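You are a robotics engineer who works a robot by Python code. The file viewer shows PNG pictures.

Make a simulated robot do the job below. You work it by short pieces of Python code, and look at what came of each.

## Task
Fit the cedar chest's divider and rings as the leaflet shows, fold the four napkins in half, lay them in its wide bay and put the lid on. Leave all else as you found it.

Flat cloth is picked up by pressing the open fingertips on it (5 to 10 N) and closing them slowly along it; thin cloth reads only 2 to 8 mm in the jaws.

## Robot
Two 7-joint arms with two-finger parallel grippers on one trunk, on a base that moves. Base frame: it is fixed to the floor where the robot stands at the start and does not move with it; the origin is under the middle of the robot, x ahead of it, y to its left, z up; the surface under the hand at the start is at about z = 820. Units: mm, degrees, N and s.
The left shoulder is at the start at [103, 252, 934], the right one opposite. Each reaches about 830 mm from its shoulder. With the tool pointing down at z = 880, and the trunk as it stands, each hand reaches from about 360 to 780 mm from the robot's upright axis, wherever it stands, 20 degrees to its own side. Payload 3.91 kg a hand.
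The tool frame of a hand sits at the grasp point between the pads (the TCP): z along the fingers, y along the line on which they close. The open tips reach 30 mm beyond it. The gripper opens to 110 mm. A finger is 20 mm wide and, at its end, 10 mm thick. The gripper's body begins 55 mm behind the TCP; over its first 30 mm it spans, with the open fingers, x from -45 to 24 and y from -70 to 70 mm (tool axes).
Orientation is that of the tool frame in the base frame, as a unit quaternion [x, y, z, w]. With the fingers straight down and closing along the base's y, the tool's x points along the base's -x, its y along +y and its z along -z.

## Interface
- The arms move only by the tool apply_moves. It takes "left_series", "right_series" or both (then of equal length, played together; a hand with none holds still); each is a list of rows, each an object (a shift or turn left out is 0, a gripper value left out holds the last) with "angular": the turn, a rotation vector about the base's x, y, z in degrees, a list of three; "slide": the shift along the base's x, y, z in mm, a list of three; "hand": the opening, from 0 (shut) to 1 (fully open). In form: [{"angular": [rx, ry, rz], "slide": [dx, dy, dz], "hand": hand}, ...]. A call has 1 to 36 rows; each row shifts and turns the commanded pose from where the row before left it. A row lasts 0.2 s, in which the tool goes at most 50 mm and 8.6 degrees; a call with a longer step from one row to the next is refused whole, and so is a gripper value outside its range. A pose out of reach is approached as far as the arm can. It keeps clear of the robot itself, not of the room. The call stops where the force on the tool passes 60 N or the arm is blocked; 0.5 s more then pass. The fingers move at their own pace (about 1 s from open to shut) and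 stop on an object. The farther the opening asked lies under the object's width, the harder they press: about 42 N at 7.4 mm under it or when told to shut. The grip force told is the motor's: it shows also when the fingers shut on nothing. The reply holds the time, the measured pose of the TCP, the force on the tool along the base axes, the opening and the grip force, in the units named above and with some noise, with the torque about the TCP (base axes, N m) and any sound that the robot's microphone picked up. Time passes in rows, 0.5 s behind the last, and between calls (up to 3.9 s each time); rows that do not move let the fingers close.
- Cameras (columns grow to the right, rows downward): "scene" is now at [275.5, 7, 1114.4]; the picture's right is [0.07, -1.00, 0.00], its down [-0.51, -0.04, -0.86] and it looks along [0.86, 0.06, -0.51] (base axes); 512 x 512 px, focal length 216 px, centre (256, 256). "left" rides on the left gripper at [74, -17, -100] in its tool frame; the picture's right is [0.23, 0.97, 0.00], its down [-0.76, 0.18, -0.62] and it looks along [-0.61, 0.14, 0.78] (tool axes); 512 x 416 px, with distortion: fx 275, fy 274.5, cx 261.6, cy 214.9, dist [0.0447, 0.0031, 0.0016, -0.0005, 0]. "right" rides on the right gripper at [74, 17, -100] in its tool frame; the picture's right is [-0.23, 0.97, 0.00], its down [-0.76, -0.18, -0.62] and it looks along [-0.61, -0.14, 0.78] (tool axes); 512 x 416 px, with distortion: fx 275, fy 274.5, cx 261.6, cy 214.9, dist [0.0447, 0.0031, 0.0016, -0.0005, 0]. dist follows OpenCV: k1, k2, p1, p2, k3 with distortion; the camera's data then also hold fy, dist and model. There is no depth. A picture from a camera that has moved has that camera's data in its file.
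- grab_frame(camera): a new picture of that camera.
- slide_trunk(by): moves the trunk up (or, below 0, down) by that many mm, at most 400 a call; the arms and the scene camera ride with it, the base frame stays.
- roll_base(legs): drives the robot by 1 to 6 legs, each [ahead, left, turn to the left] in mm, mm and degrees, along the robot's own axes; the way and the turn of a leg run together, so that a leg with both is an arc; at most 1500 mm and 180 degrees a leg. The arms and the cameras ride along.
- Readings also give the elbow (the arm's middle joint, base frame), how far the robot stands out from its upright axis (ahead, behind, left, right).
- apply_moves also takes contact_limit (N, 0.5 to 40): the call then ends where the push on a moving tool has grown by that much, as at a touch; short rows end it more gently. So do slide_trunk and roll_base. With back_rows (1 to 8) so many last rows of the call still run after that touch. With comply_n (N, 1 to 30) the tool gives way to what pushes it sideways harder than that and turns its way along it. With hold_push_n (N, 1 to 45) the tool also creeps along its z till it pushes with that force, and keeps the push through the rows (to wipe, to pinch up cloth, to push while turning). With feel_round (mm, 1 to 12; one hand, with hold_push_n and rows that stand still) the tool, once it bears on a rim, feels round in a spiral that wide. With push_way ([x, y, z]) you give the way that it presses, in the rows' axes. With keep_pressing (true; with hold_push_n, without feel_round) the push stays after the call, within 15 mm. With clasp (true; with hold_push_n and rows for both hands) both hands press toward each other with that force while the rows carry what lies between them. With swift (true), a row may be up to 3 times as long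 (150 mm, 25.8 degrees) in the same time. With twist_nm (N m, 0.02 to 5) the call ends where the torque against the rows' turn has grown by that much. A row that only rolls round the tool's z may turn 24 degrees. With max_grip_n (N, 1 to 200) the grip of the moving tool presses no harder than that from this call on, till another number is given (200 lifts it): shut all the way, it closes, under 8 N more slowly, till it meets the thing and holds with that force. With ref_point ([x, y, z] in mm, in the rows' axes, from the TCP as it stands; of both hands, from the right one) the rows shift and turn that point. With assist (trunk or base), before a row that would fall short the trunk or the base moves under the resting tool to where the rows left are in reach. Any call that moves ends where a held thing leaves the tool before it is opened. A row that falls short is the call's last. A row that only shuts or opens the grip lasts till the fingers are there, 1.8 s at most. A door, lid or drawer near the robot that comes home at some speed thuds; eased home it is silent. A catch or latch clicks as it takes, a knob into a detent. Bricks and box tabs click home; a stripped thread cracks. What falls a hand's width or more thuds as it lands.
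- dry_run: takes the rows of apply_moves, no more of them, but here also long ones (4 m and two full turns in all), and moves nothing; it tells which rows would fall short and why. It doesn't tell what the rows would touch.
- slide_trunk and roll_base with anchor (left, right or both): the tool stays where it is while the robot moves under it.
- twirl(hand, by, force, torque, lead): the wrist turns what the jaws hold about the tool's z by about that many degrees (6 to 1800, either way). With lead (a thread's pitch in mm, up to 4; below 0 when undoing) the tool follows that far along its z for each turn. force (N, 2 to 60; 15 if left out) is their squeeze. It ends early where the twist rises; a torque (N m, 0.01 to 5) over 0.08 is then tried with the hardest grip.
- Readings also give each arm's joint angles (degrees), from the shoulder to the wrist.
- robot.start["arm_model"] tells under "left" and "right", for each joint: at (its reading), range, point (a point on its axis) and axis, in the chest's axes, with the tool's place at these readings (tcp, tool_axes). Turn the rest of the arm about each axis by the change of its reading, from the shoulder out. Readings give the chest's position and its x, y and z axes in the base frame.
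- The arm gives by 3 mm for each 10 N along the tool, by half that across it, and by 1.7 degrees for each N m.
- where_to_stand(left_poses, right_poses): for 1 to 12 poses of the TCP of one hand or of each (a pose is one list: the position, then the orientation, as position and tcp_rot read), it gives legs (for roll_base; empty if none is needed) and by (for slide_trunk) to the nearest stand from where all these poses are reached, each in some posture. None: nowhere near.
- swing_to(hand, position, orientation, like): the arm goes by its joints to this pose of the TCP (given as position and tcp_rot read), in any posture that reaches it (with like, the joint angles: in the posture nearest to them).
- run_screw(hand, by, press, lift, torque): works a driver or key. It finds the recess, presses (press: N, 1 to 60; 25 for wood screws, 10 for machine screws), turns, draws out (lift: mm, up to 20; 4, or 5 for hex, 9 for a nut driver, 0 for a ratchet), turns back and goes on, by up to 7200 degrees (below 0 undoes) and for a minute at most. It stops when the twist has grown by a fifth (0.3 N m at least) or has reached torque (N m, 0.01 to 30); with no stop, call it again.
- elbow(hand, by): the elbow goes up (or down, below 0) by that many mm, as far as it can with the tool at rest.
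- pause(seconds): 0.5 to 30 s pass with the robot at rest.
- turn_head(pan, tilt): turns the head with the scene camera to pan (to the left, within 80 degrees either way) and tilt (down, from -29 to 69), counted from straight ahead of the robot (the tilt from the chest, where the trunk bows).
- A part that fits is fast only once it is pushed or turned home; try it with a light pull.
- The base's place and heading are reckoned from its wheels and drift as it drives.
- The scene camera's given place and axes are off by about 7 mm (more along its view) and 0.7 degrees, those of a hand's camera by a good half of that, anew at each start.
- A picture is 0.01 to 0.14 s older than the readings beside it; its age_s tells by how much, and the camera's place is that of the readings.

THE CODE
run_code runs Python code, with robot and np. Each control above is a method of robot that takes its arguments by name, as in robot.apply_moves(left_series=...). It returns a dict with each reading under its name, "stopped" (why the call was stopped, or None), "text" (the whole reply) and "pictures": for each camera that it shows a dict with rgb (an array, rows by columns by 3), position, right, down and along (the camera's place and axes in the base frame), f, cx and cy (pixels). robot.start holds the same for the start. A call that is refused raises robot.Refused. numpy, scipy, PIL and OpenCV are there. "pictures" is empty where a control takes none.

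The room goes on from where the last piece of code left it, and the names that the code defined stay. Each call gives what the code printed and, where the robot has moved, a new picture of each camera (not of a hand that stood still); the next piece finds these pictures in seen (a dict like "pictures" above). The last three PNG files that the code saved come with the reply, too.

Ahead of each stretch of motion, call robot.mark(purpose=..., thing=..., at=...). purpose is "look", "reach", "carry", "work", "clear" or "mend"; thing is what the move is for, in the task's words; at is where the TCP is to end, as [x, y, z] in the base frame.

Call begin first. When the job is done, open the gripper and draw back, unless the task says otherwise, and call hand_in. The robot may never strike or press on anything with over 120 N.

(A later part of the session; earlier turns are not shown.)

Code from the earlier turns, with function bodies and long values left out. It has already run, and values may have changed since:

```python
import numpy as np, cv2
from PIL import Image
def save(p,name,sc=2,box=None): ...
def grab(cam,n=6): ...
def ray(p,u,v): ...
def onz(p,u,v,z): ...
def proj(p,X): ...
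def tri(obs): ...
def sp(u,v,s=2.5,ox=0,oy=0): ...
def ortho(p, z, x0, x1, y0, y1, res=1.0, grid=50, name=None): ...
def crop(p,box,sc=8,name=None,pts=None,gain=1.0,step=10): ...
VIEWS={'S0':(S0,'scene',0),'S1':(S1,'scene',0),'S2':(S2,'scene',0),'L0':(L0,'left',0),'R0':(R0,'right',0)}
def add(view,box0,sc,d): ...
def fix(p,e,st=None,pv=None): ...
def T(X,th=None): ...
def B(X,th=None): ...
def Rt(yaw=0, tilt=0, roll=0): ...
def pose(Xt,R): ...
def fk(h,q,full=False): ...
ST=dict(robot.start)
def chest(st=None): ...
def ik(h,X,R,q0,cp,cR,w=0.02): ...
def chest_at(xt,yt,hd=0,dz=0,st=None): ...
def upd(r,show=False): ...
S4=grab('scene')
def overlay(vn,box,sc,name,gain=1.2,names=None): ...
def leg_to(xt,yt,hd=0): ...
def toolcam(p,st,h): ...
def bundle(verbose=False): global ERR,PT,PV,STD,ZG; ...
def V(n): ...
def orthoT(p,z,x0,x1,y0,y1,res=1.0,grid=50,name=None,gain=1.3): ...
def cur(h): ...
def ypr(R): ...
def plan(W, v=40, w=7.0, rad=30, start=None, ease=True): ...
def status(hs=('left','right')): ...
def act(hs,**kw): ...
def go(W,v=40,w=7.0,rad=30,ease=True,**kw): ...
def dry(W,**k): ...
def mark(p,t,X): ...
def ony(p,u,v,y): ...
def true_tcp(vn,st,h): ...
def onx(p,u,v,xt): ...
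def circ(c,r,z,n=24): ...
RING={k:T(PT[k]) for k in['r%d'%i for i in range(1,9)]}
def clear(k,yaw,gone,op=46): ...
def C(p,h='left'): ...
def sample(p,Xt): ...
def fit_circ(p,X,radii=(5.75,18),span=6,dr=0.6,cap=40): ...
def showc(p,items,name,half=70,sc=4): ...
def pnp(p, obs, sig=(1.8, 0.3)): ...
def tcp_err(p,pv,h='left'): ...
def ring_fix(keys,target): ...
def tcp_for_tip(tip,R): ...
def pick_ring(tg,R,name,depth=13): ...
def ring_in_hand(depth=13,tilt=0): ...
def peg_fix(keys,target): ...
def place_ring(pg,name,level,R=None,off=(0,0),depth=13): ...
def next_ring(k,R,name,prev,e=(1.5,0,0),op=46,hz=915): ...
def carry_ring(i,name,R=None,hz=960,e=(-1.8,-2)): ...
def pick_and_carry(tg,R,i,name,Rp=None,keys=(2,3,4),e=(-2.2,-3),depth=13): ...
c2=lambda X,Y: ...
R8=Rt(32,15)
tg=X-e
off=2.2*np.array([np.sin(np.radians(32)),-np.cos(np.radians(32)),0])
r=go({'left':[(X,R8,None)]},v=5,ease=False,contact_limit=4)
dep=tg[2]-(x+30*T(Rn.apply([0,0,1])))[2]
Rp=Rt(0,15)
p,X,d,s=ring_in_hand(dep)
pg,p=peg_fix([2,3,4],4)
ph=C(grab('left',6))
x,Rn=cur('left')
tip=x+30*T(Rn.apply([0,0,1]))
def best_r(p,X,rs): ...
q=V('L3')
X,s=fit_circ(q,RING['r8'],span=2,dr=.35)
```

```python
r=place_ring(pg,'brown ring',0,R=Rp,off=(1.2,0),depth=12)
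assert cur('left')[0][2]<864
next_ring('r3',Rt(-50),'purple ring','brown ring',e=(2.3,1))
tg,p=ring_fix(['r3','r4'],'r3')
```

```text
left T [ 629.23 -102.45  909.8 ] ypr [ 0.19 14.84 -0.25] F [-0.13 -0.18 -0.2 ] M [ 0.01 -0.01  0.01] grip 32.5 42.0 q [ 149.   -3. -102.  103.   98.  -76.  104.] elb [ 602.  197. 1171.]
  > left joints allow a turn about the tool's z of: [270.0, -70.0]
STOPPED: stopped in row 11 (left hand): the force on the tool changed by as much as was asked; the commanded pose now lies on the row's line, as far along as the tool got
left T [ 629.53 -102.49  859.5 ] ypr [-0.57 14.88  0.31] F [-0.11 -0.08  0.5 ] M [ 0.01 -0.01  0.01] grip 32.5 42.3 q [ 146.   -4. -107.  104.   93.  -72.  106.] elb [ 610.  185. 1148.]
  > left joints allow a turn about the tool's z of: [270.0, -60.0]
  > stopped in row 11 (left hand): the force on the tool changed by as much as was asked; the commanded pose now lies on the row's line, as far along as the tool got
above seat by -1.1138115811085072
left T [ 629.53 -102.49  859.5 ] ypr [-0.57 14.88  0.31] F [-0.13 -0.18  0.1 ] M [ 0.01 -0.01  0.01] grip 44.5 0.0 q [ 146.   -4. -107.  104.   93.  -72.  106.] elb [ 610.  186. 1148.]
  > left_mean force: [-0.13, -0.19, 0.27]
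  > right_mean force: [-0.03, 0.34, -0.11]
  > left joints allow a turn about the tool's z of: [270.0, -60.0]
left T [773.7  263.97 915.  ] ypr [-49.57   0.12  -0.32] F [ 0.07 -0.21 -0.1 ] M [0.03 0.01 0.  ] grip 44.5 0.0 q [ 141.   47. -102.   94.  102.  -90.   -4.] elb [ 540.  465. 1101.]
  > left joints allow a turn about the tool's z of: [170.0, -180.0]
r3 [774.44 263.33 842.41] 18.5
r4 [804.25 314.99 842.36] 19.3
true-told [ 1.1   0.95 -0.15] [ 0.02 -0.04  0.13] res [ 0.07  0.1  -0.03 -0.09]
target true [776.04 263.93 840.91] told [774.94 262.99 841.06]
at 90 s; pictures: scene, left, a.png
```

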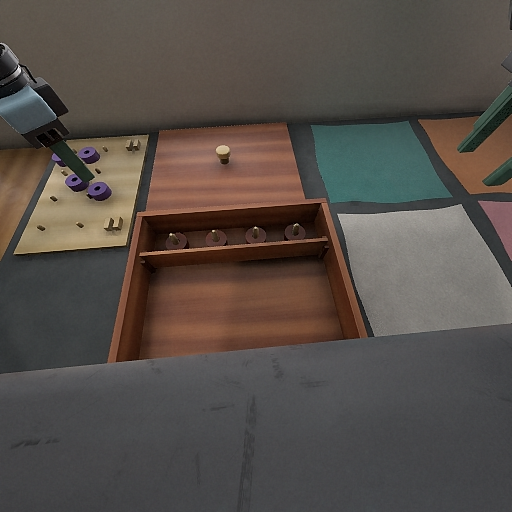

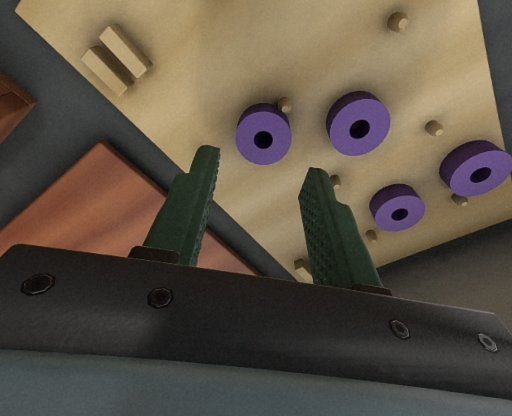

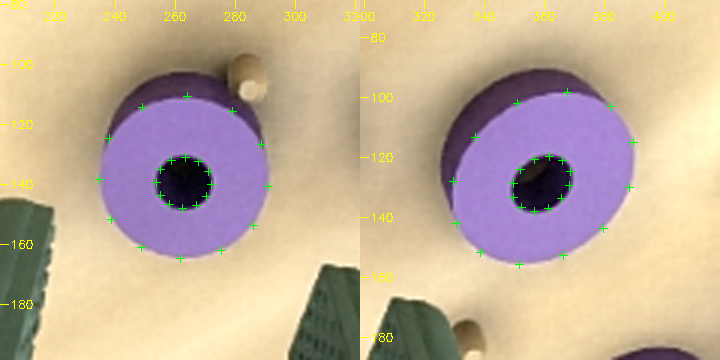

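```python
def ring_in_hand(depth=13):
    p=C(grab('left',4));x,R=cur('left');tip=x+30*T(R.apply([0,0,1]));out=[]
    for dz in np.arange(depth-1.5,depth+3.1,0.75):
        X,s=fit_circ(p,tip+[0,0,dz],radii=(6.0,17.9),span=4,dr=0.35);out.append((s,X))
    s,X=max(out,key=lambda a:a[0]);return p,X,X-tip,s
pg,d=pick_and_carry(tg,Rt(-50),1,'purple ring',keys=(1,2,3),e=(-2,-2),depth=12)
```

```text
left T [775.3  262.61 859.2 ] ypr [-50.08   0.32   0.12] F [0.02 0.1  0.2 ] M [0.   0.01 0.02] grip 34.7 41.8 q [ 136.   47. -105.   96.   98.  -83.   -3.] elb [ 544.  466. 1081.]
  > left joints allow a turn about the tool's z of: [170.0, -170.0]
left T [638.55 101.45 960.6 ] ypr [-0.26 -0.24 -0.1 ] F [-0.02 -0.1   0.  ] M [ 0.02 -0.    0.  ] grip 34.7 42.2 q [ 153.   34. -101.  117.  114.  -84.   80.] elb [ 562.  400. 1170.]
  > left joints allow a turn about the tool's z of: [260.0, -100.0]
in hand [-1.   -0.1  12.61] 15.072320263275655
1 [637.93 102.02 866.25] 10.1
2 [636.8   34.19 866.3 ] 9.9
3 [636.26 -33.11 866.11] 10.5
true-told [-1.7  -2.48  1.2 ] [-0.39  0.1   0.06] res [ 0.07 -0.19 -0.03  0.19 -0.06 -0.02]
target true [636.63  99.22 866.25] told [638.33 101.7  865.05]
at 94 s; pictures: scene, left, a.png
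```

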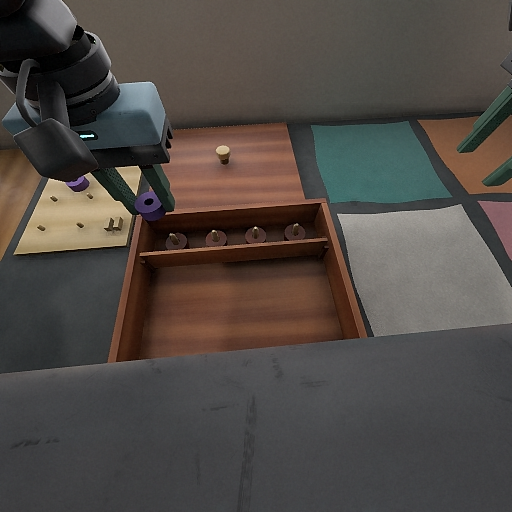

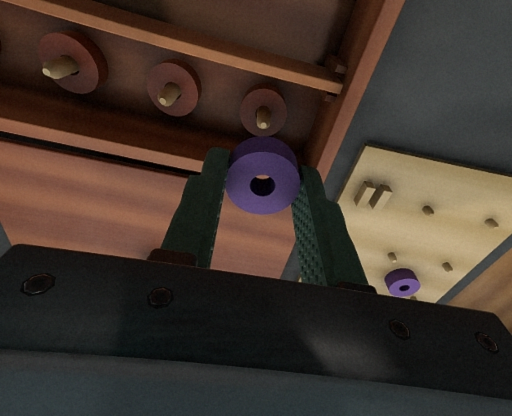

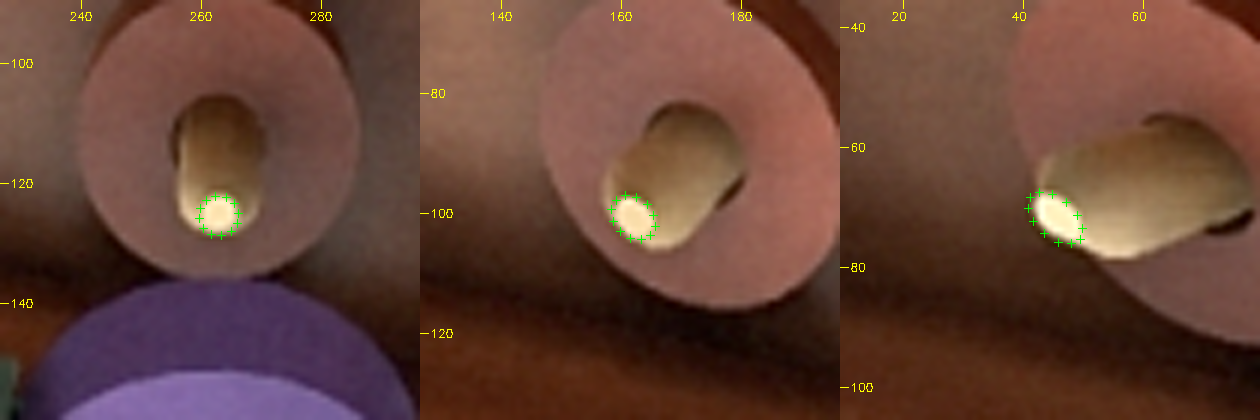

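```python
r=place_ring(pg,'purple ring',1,off=d[:2],depth=d[2])
assert cur('left')[0][2]<879
next_ring('r4',Rt(0),'purple ring','purple ring',e=(1,-1))
tg,p=ring_fix(['r4','r5','r6'],'r4')
```

```text
left T [639.72 101.17 907.3 ] ypr [ 0.09 -0.35 -0.09] F [ 0.07 -0.21  0.1 ] M [0.02 0.03 0.  ] grip 34.7 41.6 q [ 148.   33. -106.  120.  107.  -79.   83.] elb [ 573.  398. 1149.]
  > left joints allow a turn about the tool's z of: [260.0, -100.0]
STOPPED: stopped in row 8 (left hand): the force on the tool changed by as much as was asked; the commanded pose now lies on the row's line, as far along as the tool got
left T [638.84 102.01 874.9 ] ypr [0.2  0.13 0.22] F [-0.36 -0.35  0.6 ] M [ 0.04 -0.02  0.  ] grip 34.7 42.1 q [ 145.   33. -108.  121.  102.  -76.   84.] elb [ 580.  397. 1132.]
  > left joints allow a turn about the tool's z of: [260.0, -100.0]
  > stopped in row 8 (left hand): the force on the tool changed by as much as was asked; the commanded pose now lies on the row's line, as far along as the tool got
above seat by -0.24484232672341477
left T [638.95 102.1  874.8 ] ypr [0.2  0.13 0.22] F [-0.23 -0.17  0.  ] M [ 0.03 -0.02  0.  ] grip 44.8 0.0 q [ 145.   33. -108.  121.  102.  -76.   84.] elb [ 580.  397. 1132.]
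  > left_mean force: [-0.25, -0.34, 0.25]
  > right_mean force: [-0.24, 0.28, 0.07]
  > left joints allow a turn about the tool's z of: [260.0, -100.0]
left T [805.32 318.15 914.1 ] ypr [-0.03  0.12  0.11] F [-0.36 -0.35  0.  ] M [ 0.04 -0.05  0.  ] grip 44.8 0.1 q [ 143.   48. -107.   84.  103.  -89.   35.] elb [ 536.  469. 1105.]
  > left joints allow a turn about the tool's z of: [200.0, -140.0]
r4 [804.35 316.49 842.36] 18.2
r5 [885.88 312.82 842.32] 15.4
r6 [883.   367.25 842.41] 13.5
true-told [ 0.69 -0.47  0.44] [ 0.02 -0.08  0.11] res [-0.2  -0.02  0.2  -0.1   0.02  0.16]
target true [805.85 316.19 840.86] told [805.16 316.65 840.42]
at 101 s; pictures: scene, left, a.png
```

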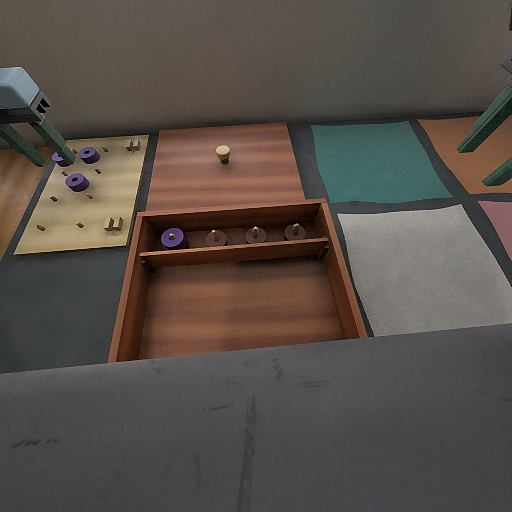

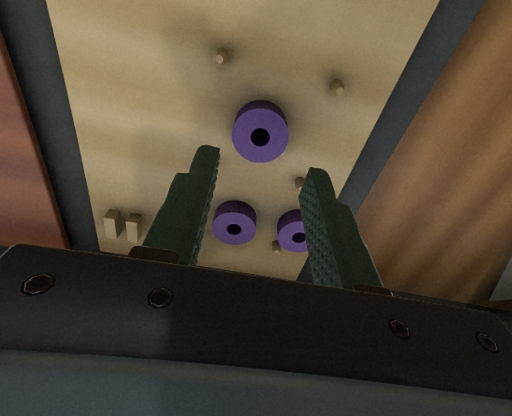

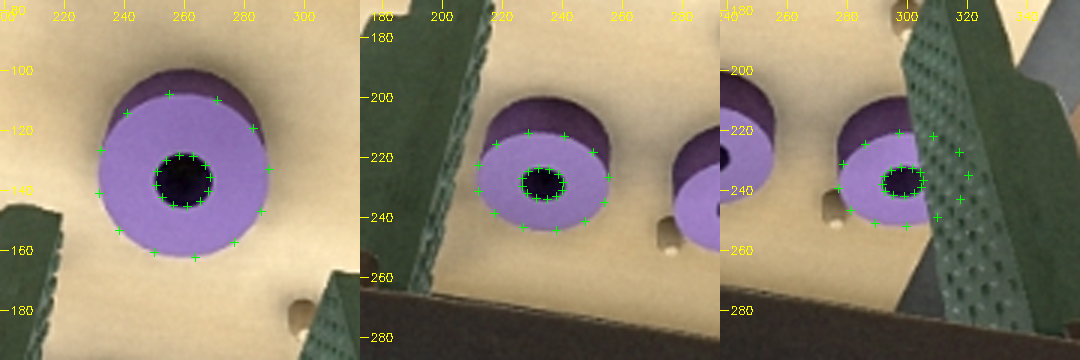

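```python
pg,d=pick_and_carry(tg,Rt(0),2,'purple ring',keys=(2,3,4),e=(-2.3,-3),depth=12)
assert np.abs(pg[:2]-[638.4,33.8]).max()<1.5 and np.abs(d[:2]).max()<2.5
r=place_ring(pg,'purple ring',1,off=d[:2],depth=d[2])
assert cur('left')[0][2]<879
next_ring('r5',Rt(-45),'purple ring','purple ring',e=(1.5,0))
tg,p=ring_fix(['r5','r6'],'r5')
```

```text
left T [804.36 315.87 859.2 ] ypr [-0.03  0.24  0.1 ] F [-0.15 -0.28 -0.1 ] M [ 0.04 -0.02  0.01] grip 32.5 41.9 q [ 138.   48. -110.   86.  100.  -82.   36.] elb [ 539.  470. 1086.]
  > left joints allow a turn about the tool's z of: [200.0, -140.0]
left T [638.53  33.85 960.  ] ypr [-0.26 -0.37 -0.32] F [ 0.08 -0.11 -0.1 ] M [0.02 0.02 0.  ] grip 32.5 42.6 q [ 152.   22. -100.  111.  115.  -82.   85.] elb [ 586.  337. 1179.]
  > left joints allow a turn about the tool's z of: [260.0, -90.0]
in hand [ 0.5   0.1  13.47] 14.372095511303598
2 [638.1   34.29 866.3 ] 9.6
3 [637.26 -33.61 866.11] 10.1
4 [ 636.2  -100.63  866.7 ] 9.2
true-told [-2.3  -2.73  0.69] [-0.7   0.17  0.03] res [-0.04 -0.11  0.21  0.03 -0.16  0.05]
target true [635.9   30.79 866.3 ] told [638.2   33.52 865.62]
left T [637.47  33.51 906.7 ] ypr [0.2  0.02 0.23] F [-0.15 -0.28 -0.1 ] M [ 0.03 -0.    0.01] grip 32.5 42.1 q [ 147.   21. -104.  114.  108.  -78.   88.] elb [ 599.  334. 1154.]
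  > left joints allow a turn about the tool's z of: [260.0, -90.0]
left T [637.56  34.1  873.3 ] ypr [ 0.2  -0.01 -0.11] F [-0.22  0.54  3.5 ] M [ 0.11 -0.03  0.02] grip 32.5 41.8 q [ 145.   21. -107.  115.  104.  -74.   90.] elb [ 605.  332. 1140.]
  > left joints allow a turn about the tool's z of: [260.0, -100.0]
above seat by -1.5495827809932052
left T [637.43  33.92 871.9 ] ypr [ 0.2   0.11 -0.12] F [-0.02 -0.1   0.1 ] M [ 0.02 -0.01  0.01] grip 44.5 0.0 q [ 144.   21. -107.  115.  104.  -74.   90.] elb [ 605.  332. 1139.]
  > left_mean force: [-0.02, -0.04, 1.2]
  > right_mean force: [-0.05, 0.37, -0.15]
  > left joints allow a turn about the tool's z of: [260.0, -100.0]
left T [887.2  312.37 915.2 ] ypr [-45.22  -0.18  -0.18] F [ 0.04 -0.41  0.2 ] M [ 0.04 -0.01  0.01] grip 44.5 0.1 q [ 137.   33. -103.   55.  102.  -92.  -24.] elb [ 591.  397. 1092.]
  > left joints allow a turn about the tool's z of: [140.0, -200.0]
r5 [886.18 311.32 842.32] 15.2
r6 [882.9  366.25 842.41] 15.8
true-told [ 2.1   1.39 -0.85] [ 0.2 -0.1 -0.2] res [-0.02 -0.34  0.06  0.28]
target true [888.58 312.72 840.82] told [886.48 311.33 841.68]
at 113 s; pictures: scene, left, a.png
```

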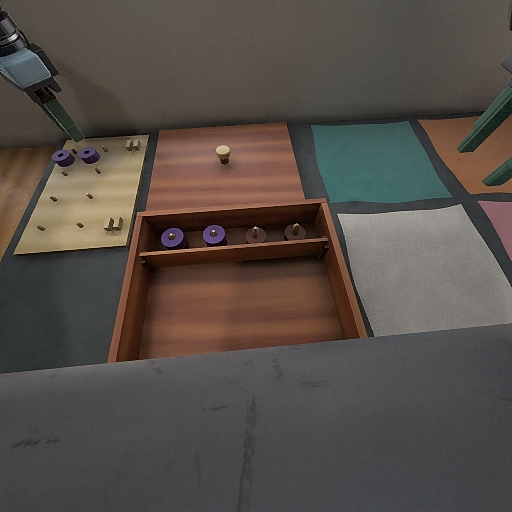

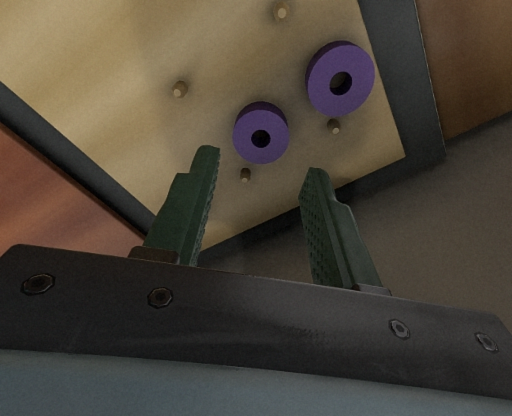

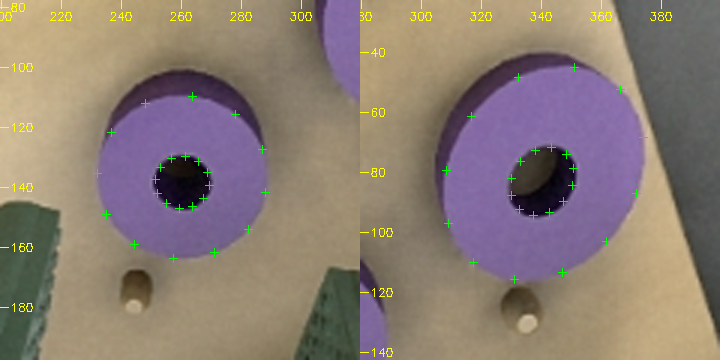

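```python
pg,d=pick_and_carry(tg,Rt(-45),3,'purple ring',keys=(2,3,4),e=(-2.8,-3.6),depth=12)
assert np.abs(pg[:2]-[638.5,-34]).max()<1.5 and np.abs(d[:2]).max()<2.5
r=place_ring(pg,'purple ring',1,off=d[:2],depth=d[2])
assert cur('left')[0][2]<879
next_ring('r6',Rt(-10),'purple ring','purple ring',e=(2,0))
tg,p=ring_fix(['r6'],'r6')
```

```text
left T [885.85 311.46 860.1 ] ypr [-45.22   0.15   0.29] F [-0.19 -0.58  0.  ] M [ 0.06 -0.03  0.01] grip 34.2 42.4 q [ 132.   34. -104.   58.  101.  -85.  -22.] elb [ 591.  404. 1069.]
  > left joints allow a turn about the tool's z of: [150.0, -200.0]
left T [638.15 -34.21 960.2 ] ypr [ 0.2  -0.01 -0.11] F [-0.11 -0.08  0.1 ] M [ 0.02 -0.02  0.  ] grip 34.2 41.9 q [151.  10. -99. 102. 116. -81.  88.] elb [ 599.  270. 1183.]
  > left joints allow a turn about the tool's z of: [260.0, -90.0]
in hand [ 0.2   0.   13.08] 14.719388476461841
2 [638.9   34.59 866.3 ] 10.4
3 [638.76 -33.41 866.11] 9.7
4 [ 637.5  -101.43  866.7 ] 10.1
true-told [-3.11 -3.81  0.55] [-0.18  0.14  0.04] res [ 0.03  0.12  0.06 -0.49 -0.12  0.17]
target true [635.66 -37.41 866.11] told [638.77 -33.61 865.56]
left T [638.76 -33.49 906.7 ] ypr [ 0.09 -0.01 -0.11] F [-0.23 -0.17 -0.1 ] M [ 0.03 -0.02  0.01] grip 34.2 41.7 q [ 147.   10. -103.  104.  111.  -76.   90.] elb [ 609.  267. 1160.]
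  > left joints allow a turn about the tool's z of: [260.0, -90.0]
STOPPED: stopped in row 7 (left hand): the force on the tool changed by as much as was asked; the commanded pose now lies on the row's line, as far along as the tool got
left T [638.54 -33.66 874.  ] ypr [ 0.09  0.11 -0.12] F [ 0.1  -0.02  0.7 ] M [ 0.01 -0.01  0.01] grip 33.9 42.6 q [ 144.    9. -106.  105.  107.  -73.   91.] elb [ 616.  264. 1143.]
  > left joints allow a turn about the tool's z of: [260.0, -90.0]
  > stopped in row 7 (left hand): the force on the tool changed by as much as was asked; the commanded pose now lies on the row's line, as far along as the tool got
above seat by -1.1842564726720184
left T [638.54 -33.66 873.9 ] ypr [ 0.09 -0.01 -0.11] F [-0.02 -0.1   0.1 ] M [ 0.02 -0.    0.01] grip 44.0 0.0 q [ 144.    9. -106.  105.  107.  -73.   91.] elb [ 616.  264. 1143.]
  > left_mean force: [0.08, -0.13, 0.36]
  > right_mean force: [-0.2, -0.09, -0.01]
  > left joints allow a turn about the tool's z of: [260.0, -90.0]
left T [883.74 368.06 915.1 ] ypr [-10.24   0.11   0.35] F [-0.06 -0.4   0.1 ] M [ 0.04 -0.01  0.01] grip 47.0 0.0 q [ 138.   37. -107.   53.  104.  -90.    5.] elb [ 579.  417. 1096.]
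  > left joints allow a turn about the tool's z of: [170.0, -170.0]
r6 [883.2  367.25 842.41] 15.1
true-told [1.45 0.52 0.63] [ 0.04 -0.11  0.01] res [0.01 0.04]
target true [885.6  367.85 840.91] told [884.14 367.33 840.28]
at 125 s; pictures: scene, left, a.png
```

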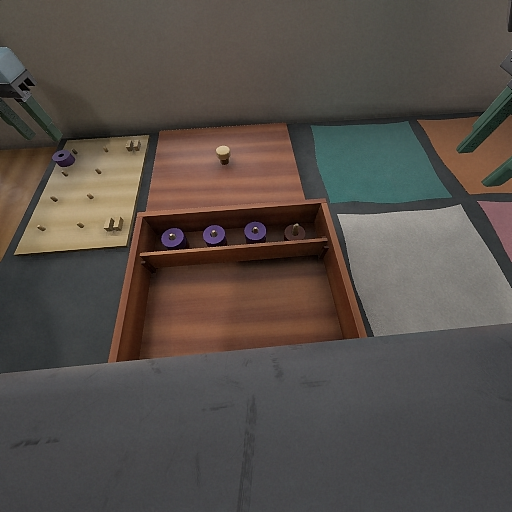

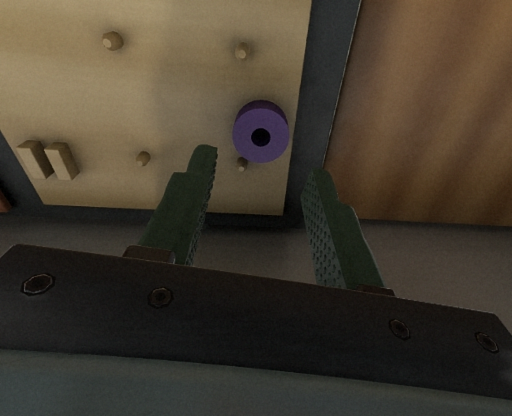

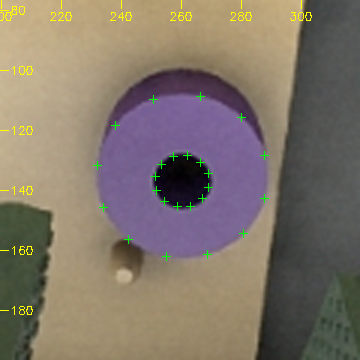

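```python
tg=np.array([883.4,367.25,842.0])
pg,d=pick_and_carry(tg,Rt(-10),4,'purple ring',keys=(2,3,4),e=(-3.4,-4),depth=12)
assert np.abs(pg[:2]-[638.3,-102]).max()<1.8 and np.abs(d[:2]).max()<2.5
r=place_ring(pg,'purple ring',1,off=d[:2],depth=d[2])
```

```text
left T [884.09 367.71 860.1 ] ypr [-10.12  -0.34  -0.23] F [-0.11 -0.08  0.  ] M [ 0.01 -0.02  0.01] grip 32.5 41.9 q [ 133.   37. -106.   54.  102.  -86.    5.] elb [ 582.  420. 1069.]
  > left joints allow a turn about the tool's z of: [170.0, -170.0]
left T [ 637.87 -102.18  959.4 ] ypr [0.2  0.36 0.2 ] F [ 0.1  -0.02  0.  ] M [ 0.    0.   -0.01] grip 32.5 41.9 q [151.  -2. -98.  90. 117. -82.  88.] elb [ 599.  202. 1179.]
  > left joints allow a turn about the tool's z of: [260.0, -80.0]
in hand [-2.6 -0.4 14.9] 12.915858905933845
2 [640.4   35.89 866.3 ] 9.0
3 [639.66 -33.11 866.11] 10.4
4 [ 638.9  -101.63  866.7 ] 10.1
true-told [-3.67 -3.69 -0.74] [-0.23  0.2   0.05] res [-0.03 -0.1   0.12  0.1  -0.12 -0.06]
target true [ 634.7  -105.63  866.7 ] told [ 638.36 -101.94  867.44]
Traceback (most recent call last):
  File "code60", line 4, in <module>
    assert np.abs(pg[:2]-[638.3,-102]).max()<1.8 and np.abs(d[:2]).max()<2.5
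           ^^^^^^^^^^^^^^^^^^^^^^^^^^^^^^^^^^^^^^^^^^^^^^^^^^^^^^^^^^^^^^^^^
AssertionError
at 132 s; pictures: scene, left, a.png
```

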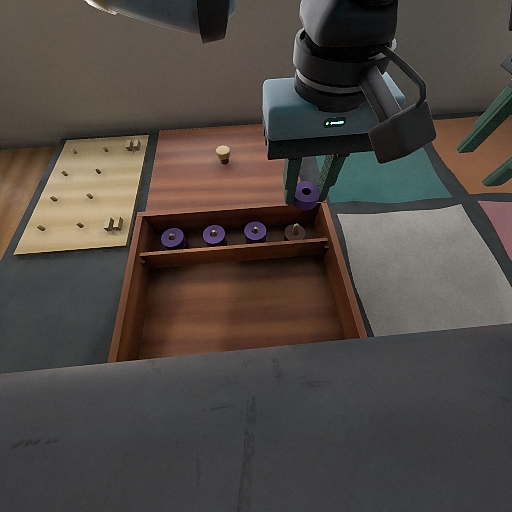

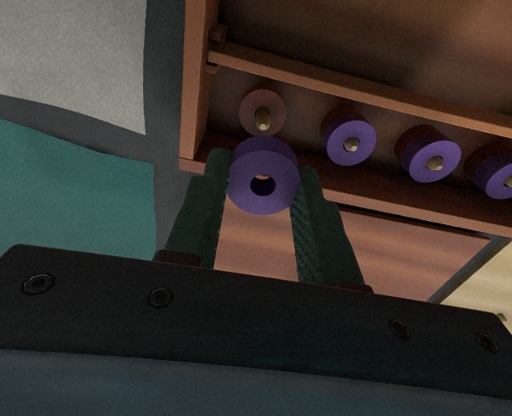

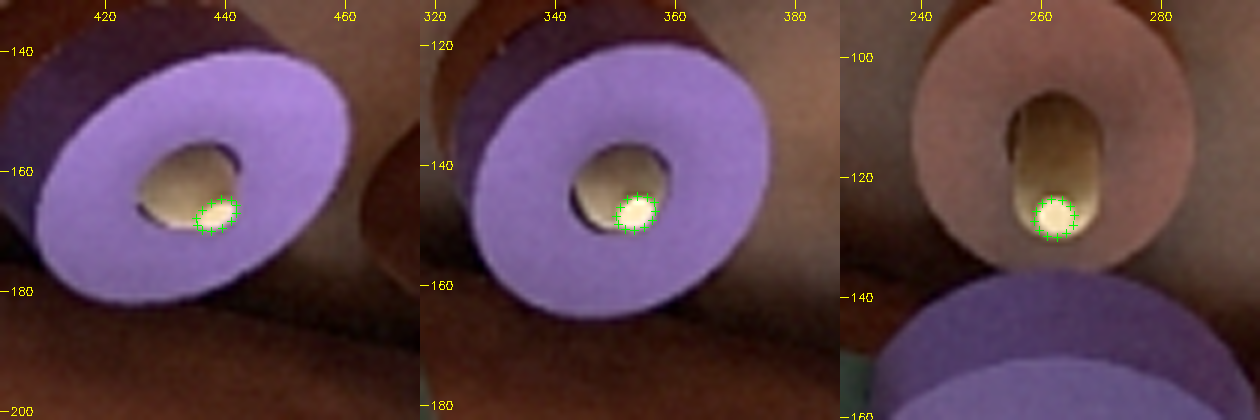

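```python
r=place_ring(pg,'purple ring',1,off=(-1.3,-0.1),depth=13)
```

```text
left T [ 640.05 -101.2   909.5 ] ypr [ 0.09 -0.36 -0.2 ] F [-0.31 -0.05  0.  ] M [ 0.02 -0.03  0.  ] grip 32.5 41.7 q [ 146.   -2. -101.   92.  112.  -78.   90.] elb [ 611.  202. 1153.]
  > left joints allow a turn about the tool's z of: [260.0, -90.0]
left T [ 639.59 -102.85  873.7 ] ypr [0.09 0.26 0.32] F [-0.15 -0.28  0.1 ] M [ 0.04 -0.03  0.  ] grip 32.5 42.1 q [ 144.   -3. -105.   93.  109.  -74.   91.] elb [ 614.  195. 1138.]
  > left joints allow a turn about the tool's z of: [260.0, -90.0]
above seat by -3.4390884938403588
at 135 s; pictures: scene, left
```

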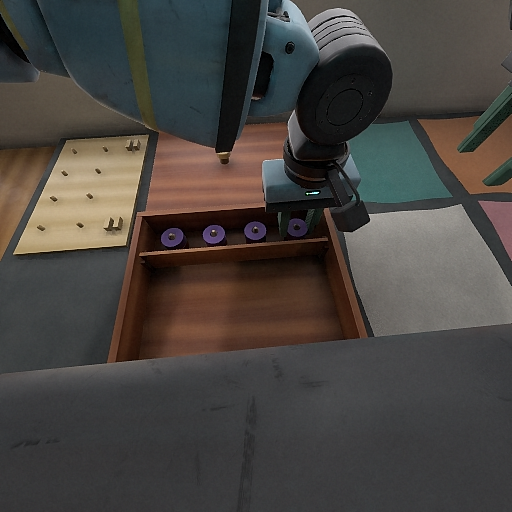

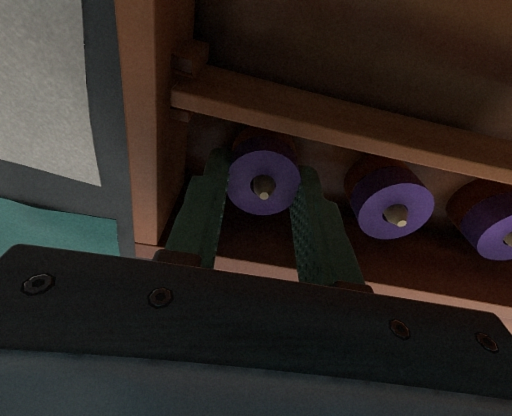

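```python
VIEWS['S4']=(S4,'scene',0)
im=orthoT(V('S4'),817.5,390,1000,-790,-170,0.6,50,'a.png',gain=1.4)
print(ST['stands out'])
Rn=Rt(-90)
Lp=[pose([558,-222,848],Rn),pose([558,-222,1040],Rn),pose([590,101,1030],Rn),pose([470,101,862],Rn)]
Rp_=[pose([558,-430,848],Rn),pose([558,-430,1040],Rn),pose([590,-106,1030],Rn),pose([470,-106,862],Rn)]
print(robot.where_to_stand(left_poses=Lp,right_poses=Rp_)['text'])
for c,n in((835,'teal'),):
    print(n,robot.where_to_stand(left_poses=[pose([835,-228,848],Rn),pose([835,-228,1000],Rn)],right_poses=[pose([835,-435,848],Rn),pose([835,-435,1000],Rn)])['text'])
for c in(555,835):
    print(c,robot.where_to_stand(left_poses=[pose([c,-508,848],Rn),pose([c,-508,1000],Rn)],right_poses=[pose([c,-712,848],Rn),pose([c,-712,1000],Rn)])['text'])
c=chest_at(115,-95)
for h,pts in(('left',Lp),('right',Rp_)):
    q=ST[h+'_joint angles']
    for P_ in pts:
        q,e,a,J=ik(h,P_[:3],Rn,q,*c);print(h,T(P_[:3]),q.round(),round(e,1),T(J[3]).round())
```

```text
[480.0, 320.0, 310.0, 610.0]
legs: [[0.0, -225.0, 0.0]]
by: 200.0
teal legs: [[75.0, -300.0, 0.0]]
by: 0.0
555 legs: [[0.0, -375.0, 0.0]]
by: 0.0
835 legs: [[150.0, -375.0, 0.0]]
by: 100.0
left [ 558. -222.  848.] [ 134.   -8. -100.   82.  102.  -80.   -2.] 0.0 [ 519.   81. 1085.]
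left [ 558. -222. 1040.] [150.  -9. -86.  71. 115. -98.  -8.] 0.0 [ 489.   74. 1177.]
left [ 590.  101. 1030.] [ 147.   43.  -87.  105.  112. -103.  -25.] 0.1 [ 441.  359. 1138.]
left [470. 101. 862.] [134.  54. -96. 140.  95. -87.  -4.] 0.1 [ 418.  405. 1067.]
right [ 558. -430.  848.] [132.  69. -98. 120. -88.  88. -39.] 0.0 [ 341. -649. 1049.]
right [ 558. -430. 1040.] [150.  63. -87. 109. -69. 110. -40.] 0.0 [ 355. -631. 1114.]
right [ 590. -106. 1030.] [148.  13. -89.  89. -66.  97. -13.] 0.1 [ 497. -396. 1171.]
right [ 470. -106.  862.] [138.  15. -99. 121. -81.  78.  14.] 0.0 [ 517. -406. 1110.]
at 135 s; pictures: scene, a.png
```

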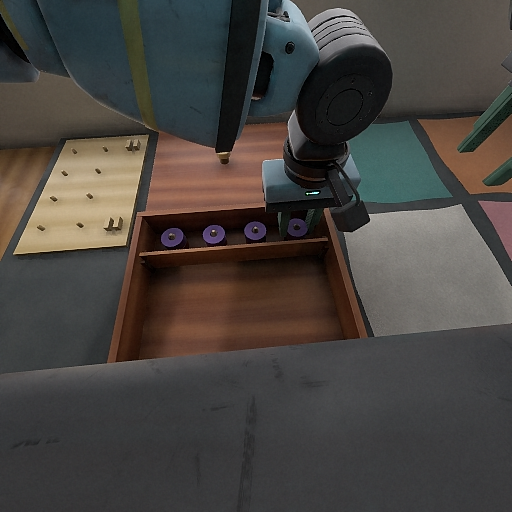

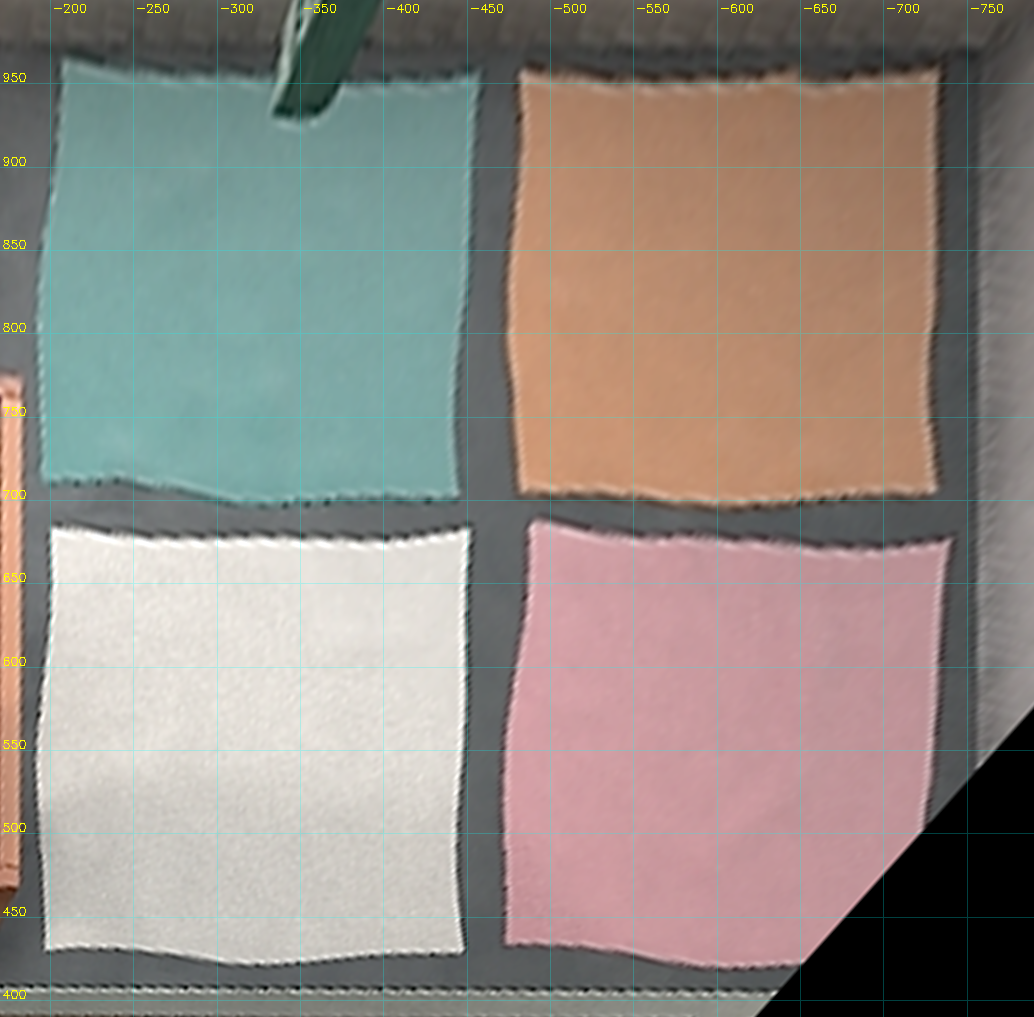

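```python
x,R0=cur('left');mark('clear','purple ring',[x[0],x[1],935])
act(['left'],left_series=[{'hand':44/110}])
xr,Rr=cur('right')
W={'left':[([x[0],x[1],935],R0,None),([670,-131,950],Rn,40)],'right':[(xr+[0,0,-8],Rr,None),([670,-337,950],Rn,40)]}
a=plan(W,v=[28,40],w=8,rad=15);t=robot.dry_run(**a)['text'];print(t);assert 'every row' in t
mark('reach','white napkin',[553,-217,950])
act(['left','right'],**a);print(ST['stands out'])
lg=leg_to(100,-95);print(lg)
r=upd(robot.roll_base(legs=[lg]));status();print(T(ST['robot x, y, heading'][:2]),ST['robot x, y, heading'],ST['stands out'])
```

```text
left T [ 639.4  -102.11  873.5 ] ypr [0.09 0.26 0.32] F [ 0.05 -0.31  0.1 ] M [0.04 0.   0.01] grip 44.5 0.0 q [ 144.   -3. -105.   93.  109.  -74.   91.] elb [ 615.  196. 1138.]
  > left_mean force: [-0.04, -0.24, 0.09]
  > right_mean force: [-0.15, -0.01, -0.02]
  > left joints allow a turn about the tool's z of: [260.0, -90.0]
every row is in reach
left T [ 670.48 -131.95  950.5 ] ypr [-89.85  -0.11  -0.4 ] F [-0.16 -0.38  0.1 ] M [ 0.05 -0.03  0.01] grip 40.3 0.1 q [140.  -7. -90.  77. 107. -91.  -5.] elb [ 615.  170. 1125.]
right T [ 670.43 -337.4   950.2 ] ypr [-89.78  -0.     0.  ] F [0.  0.  0.3] M [ 0.    0.   -0.01] grip 40.6 0.1 q [141.  65. -91. 115. -77. 100. -39.] elb [ 457. -553. 1082.]
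  > left joints allow a turn about the tool's z of: [160.0, -180.0]
  > right joints allow a turn about the tool's z of: [210.0, -130.0]
[510.0, 320.0, 310.0, 610.0]
[-117.83528424219305, -86.49884725172744, 0.06090043047302096]
left T [ 550.05 -218.23  950.5 ] ypr [-90.26  -0.1   -0.24] F [-0.02 -0.1  -0.1 ] M [ 0.02 -0.    0.  ] grip 40.3 0.1 q [140.  -7. -90.  77. 106. -92.  -6.] elb [ 494.   85. 1125.]
right T [ 549.84 -423.45  950.4 ] ypr [-89.62   0.01   0.16] F [0.02 0.1  0.  ] M [-0.03 -0.01  0.  ] grip 40.6 0.1 q [141.  65. -91. 115. -77. 100. -39.] elb [ 337. -638. 1082.]
[ 97.11 -98.33] [111.1, -82.2, 8.6] [510.0, 320.0, 310.0, 610.0]
at 141 s; pictures: scene, right, left
```

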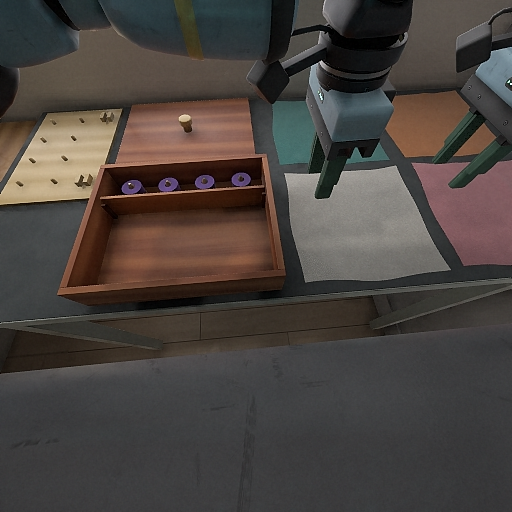

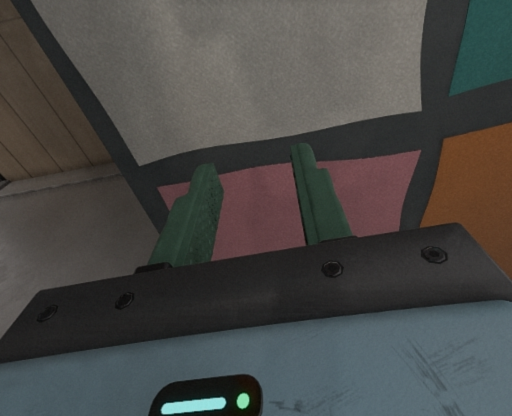

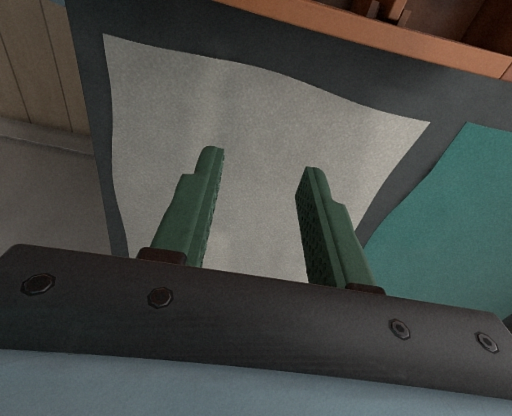

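```python
pl=C(grab('left',3),'left');pr=C(grab('right',3),'right');ps=fix(grab('scene',4),ERR['scene'])
Image.fromarray(np.hstack([orthoT(pl,818.5,410,710,-480,-160,0.45,20),orthoT(pr,818.5,410,710,-480,-160,0.45,20)])).save('a.png')
Image.fromarray(np.hstack([orthoT(ps,878,400,700,-180,180,0.45,20),orthoT(ps,818,400,700,-480,-160,0.45,20)])).save('b.png')
```

```text
at 141 s; pictures: a.png, b.png
```

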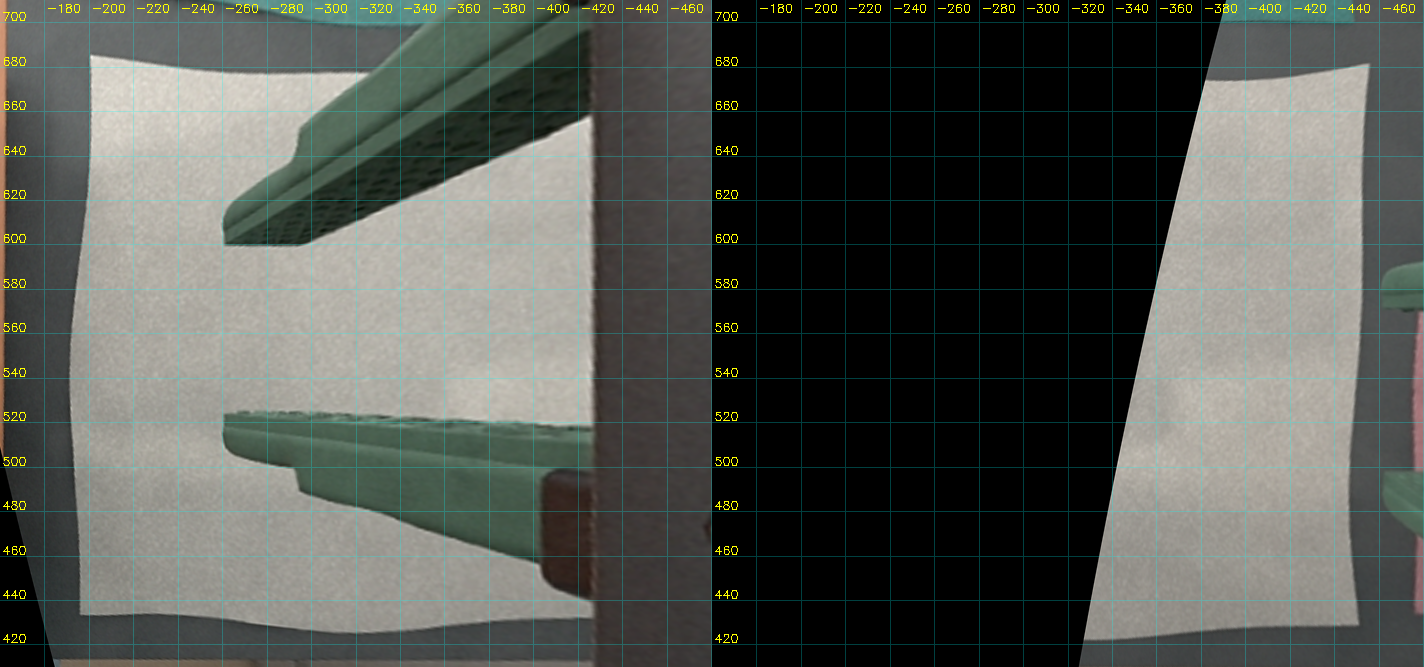

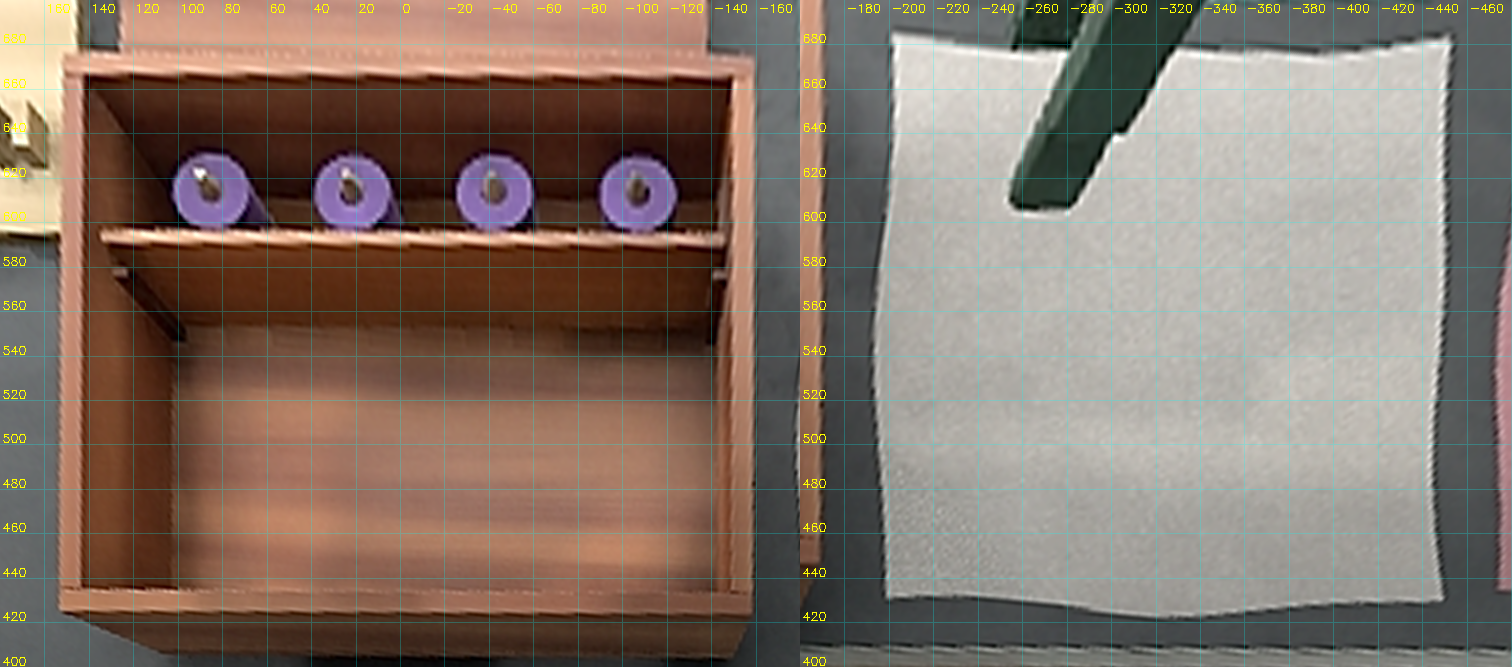

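```python
BOTH=['left','right']
mark('reach','white napkin',[558,-217,848])
go({'left':[([558,-217,853],Rn,None)],'right':[([554,-427.5,853],Rn,None)]},v=25)
r=act(BOTH,left_series=[{}]*5,right_series=[{}]*5,hold_push_n=7)
```

```text
left T [ 558.16 -217.47  852.4 ] ypr [-89.94  -0.2   -0.47] F [-0.15 -0.28  0.  ] M [ 0.03 -0.02  0.01] grip 40.3 0.1 q [132.  -7. -98.  79. 100. -83.  -5.] elb [ 504.   83. 1076.]
right T [ 554.1  -427.25  852.4 ] ypr [-90.1    0.24  -0.1 ] F [ 0.21  0.07 -0.2 ] M [-0.02  0.03  0.  ] grip 40.6 0.0 q [130.  67. -96. 117. -88.  88. -40.] elb [ 335. -643. 1050.]
  > left joints allow a turn about the tool's z of: [160.0, -180.0]
  > right joints allow a turn about the tool's z of: [210.0, -130.0]
left T [ 558.05 -217.56  850.6 ] ypr [-89.85  -0.22   0.26] F [-0.34 -0.25  6.3 ] M [ 0.1  -0.16  0.02] grip 40.3 0.1 q [132.  -7. -98.  79.  99. -83.  -5.] elb [ 504.   83. 1075.]
right T [ 554.09 -427.35  851.7 ] ypr [-90.1    0.17   0.15] F [-0.22 -0.78  8.6 ] M [-0.09  0.09  0.01] grip 40.6 0.0 q [130.  67. -96. 117. -88.  88. -40.] elb [ 335. -643. 1050.]
  > left_mean force: [-0.26, -0.07, 5.59]
  > right_mean force: [0.1, -0.52, 5.86]
  > left joints allow a turn about the tool's z of: [160.0, -180.0]
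  > right joints allow a turn about the tool's z of: [210.0, -130.0]
at 143 s; pictures: scene, right, left
```

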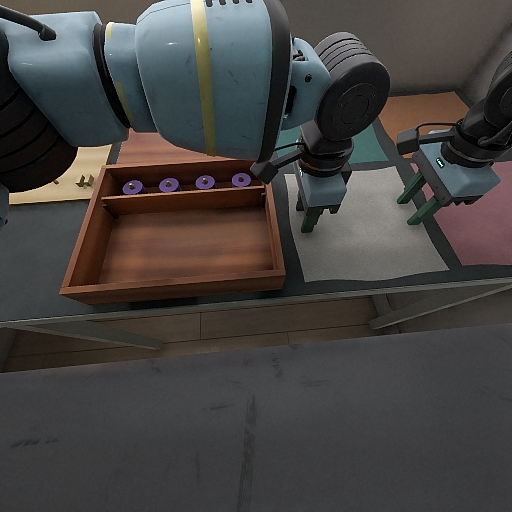

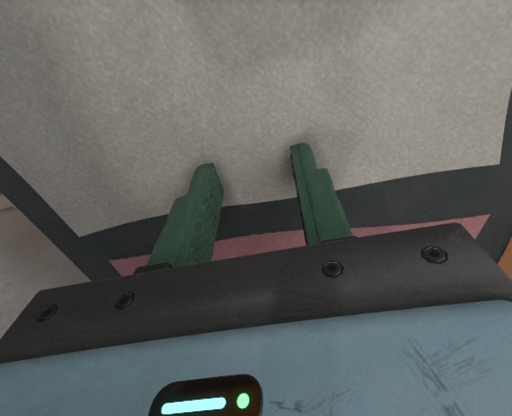

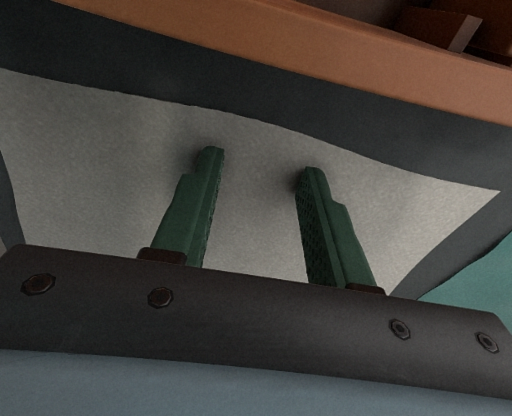

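```python
mark('work','white napkin',[558,-217,850])
cl=[{'hand':w/110} for w in(35,30,25,20,15,10,5,0)]+[{},{}]
L=[{'angular':[float(v) for v in B([0,-0.7,0])]},{}]+cl;Rr=[{'angular':[float(v) for v in B([0,0.2,0])]},{}]+cl
r=act(BOTH,left_series=L,right_series=Rr,hold_push_n=7)
```

```text
left T [ 556.08 -217.86  850.8 ] ypr [-90.26   0.36   0.46] F [-3.5  -0.37  7.6 ] M [-0.07  0.08 -0.03] grip 2.0 42.4 q [131.  -7. -98.  80.  98. -82.  -4.] elb [ 504.   85. 1075.]
right T [ 553.21 -426.5   851.9 ] ypr [-89.85  -0.16   0.01] F [-1.78  1.59  6.1 ] M [-0.    0.06 -0.01] grip 2.0 41.9 q [130.  67. -96. 117. -88.  88. -40.] elb [ 334. -644. 1049.]
  > left_mean force: [-1.51, -0.92, 6.96]
  > right_mean force: [-0.55, 0.38, 6.96]
  > left joints allow a turn about the tool's z of: [160.0, -170.0]
  > right joints allow a turn about the tool's z of: [210.0, -130.0]
at 148 s; pictures: scene, right, left
```

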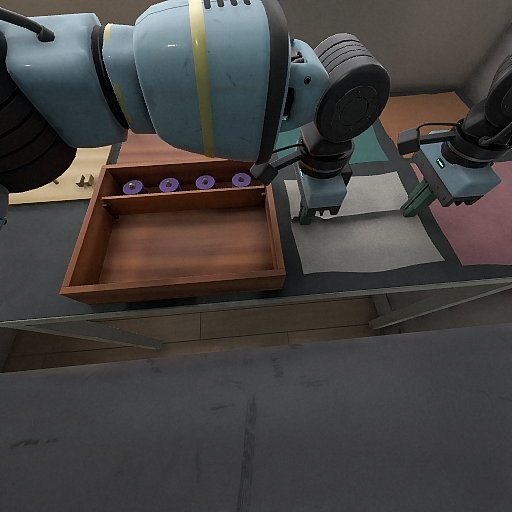

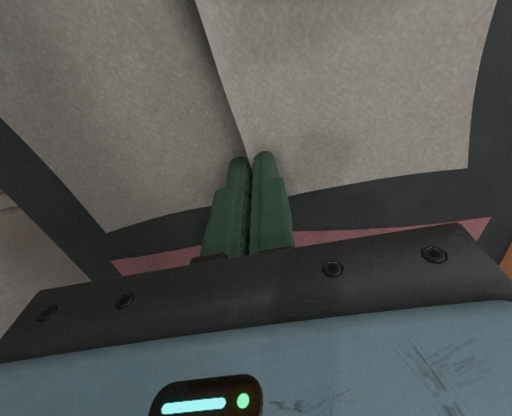

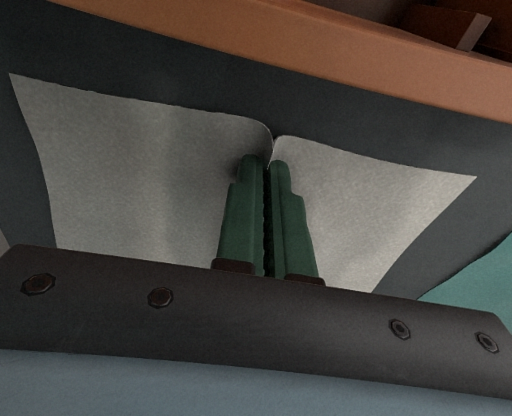

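```python
pl=C(grab('left',2),'left');pr=C(grab('right',2),'right')
Image.fromarray(np.hstack([orthoT(pl,820.5,410,710,-330,-160,0.45,20),orthoT(pr,821.5,410,710,-490,-340,0.45,20)])).save('a.png')
mark('work','white napkin',[558,-217,1010])
r=go({'left':[([557,-217,1010],Rn,None)],'right':[([554,-427.5,1010],Rn,None)]},v=18)
save(grab('scene',2),'b.png',2.5)
```

```text
left T [ 557.66 -216.79 1007.6 ] ypr [-89.94  -0.06   0.25] F [-0.17 -3.72 -0.3 ] M [-0.1  -0.01 -0.01] grip 2.0 41.4 q [145.  -8. -87.  72. 110. -97.  -9.] elb [ 483.   78. 1152.]
right T [ 554.08 -428.06 1007.8 ] ypr [-89.94  -0.2   -0.47] F [ 0.36  3.59 -0.1 ] M [ 0.12  0.03 -0.01] grip 2.0 41.7 q [145.  63. -88. 109. -72. 107. -40.] elb [ 344. -632. 1100.]
  > left joints allow a turn about the tool's z of: [160.0, -140.0]
  > right joints allow a turn about the tool's z of: [210.0, -130.0]
at 151 s; pictures: scene, right, left, a.png, b.png
```

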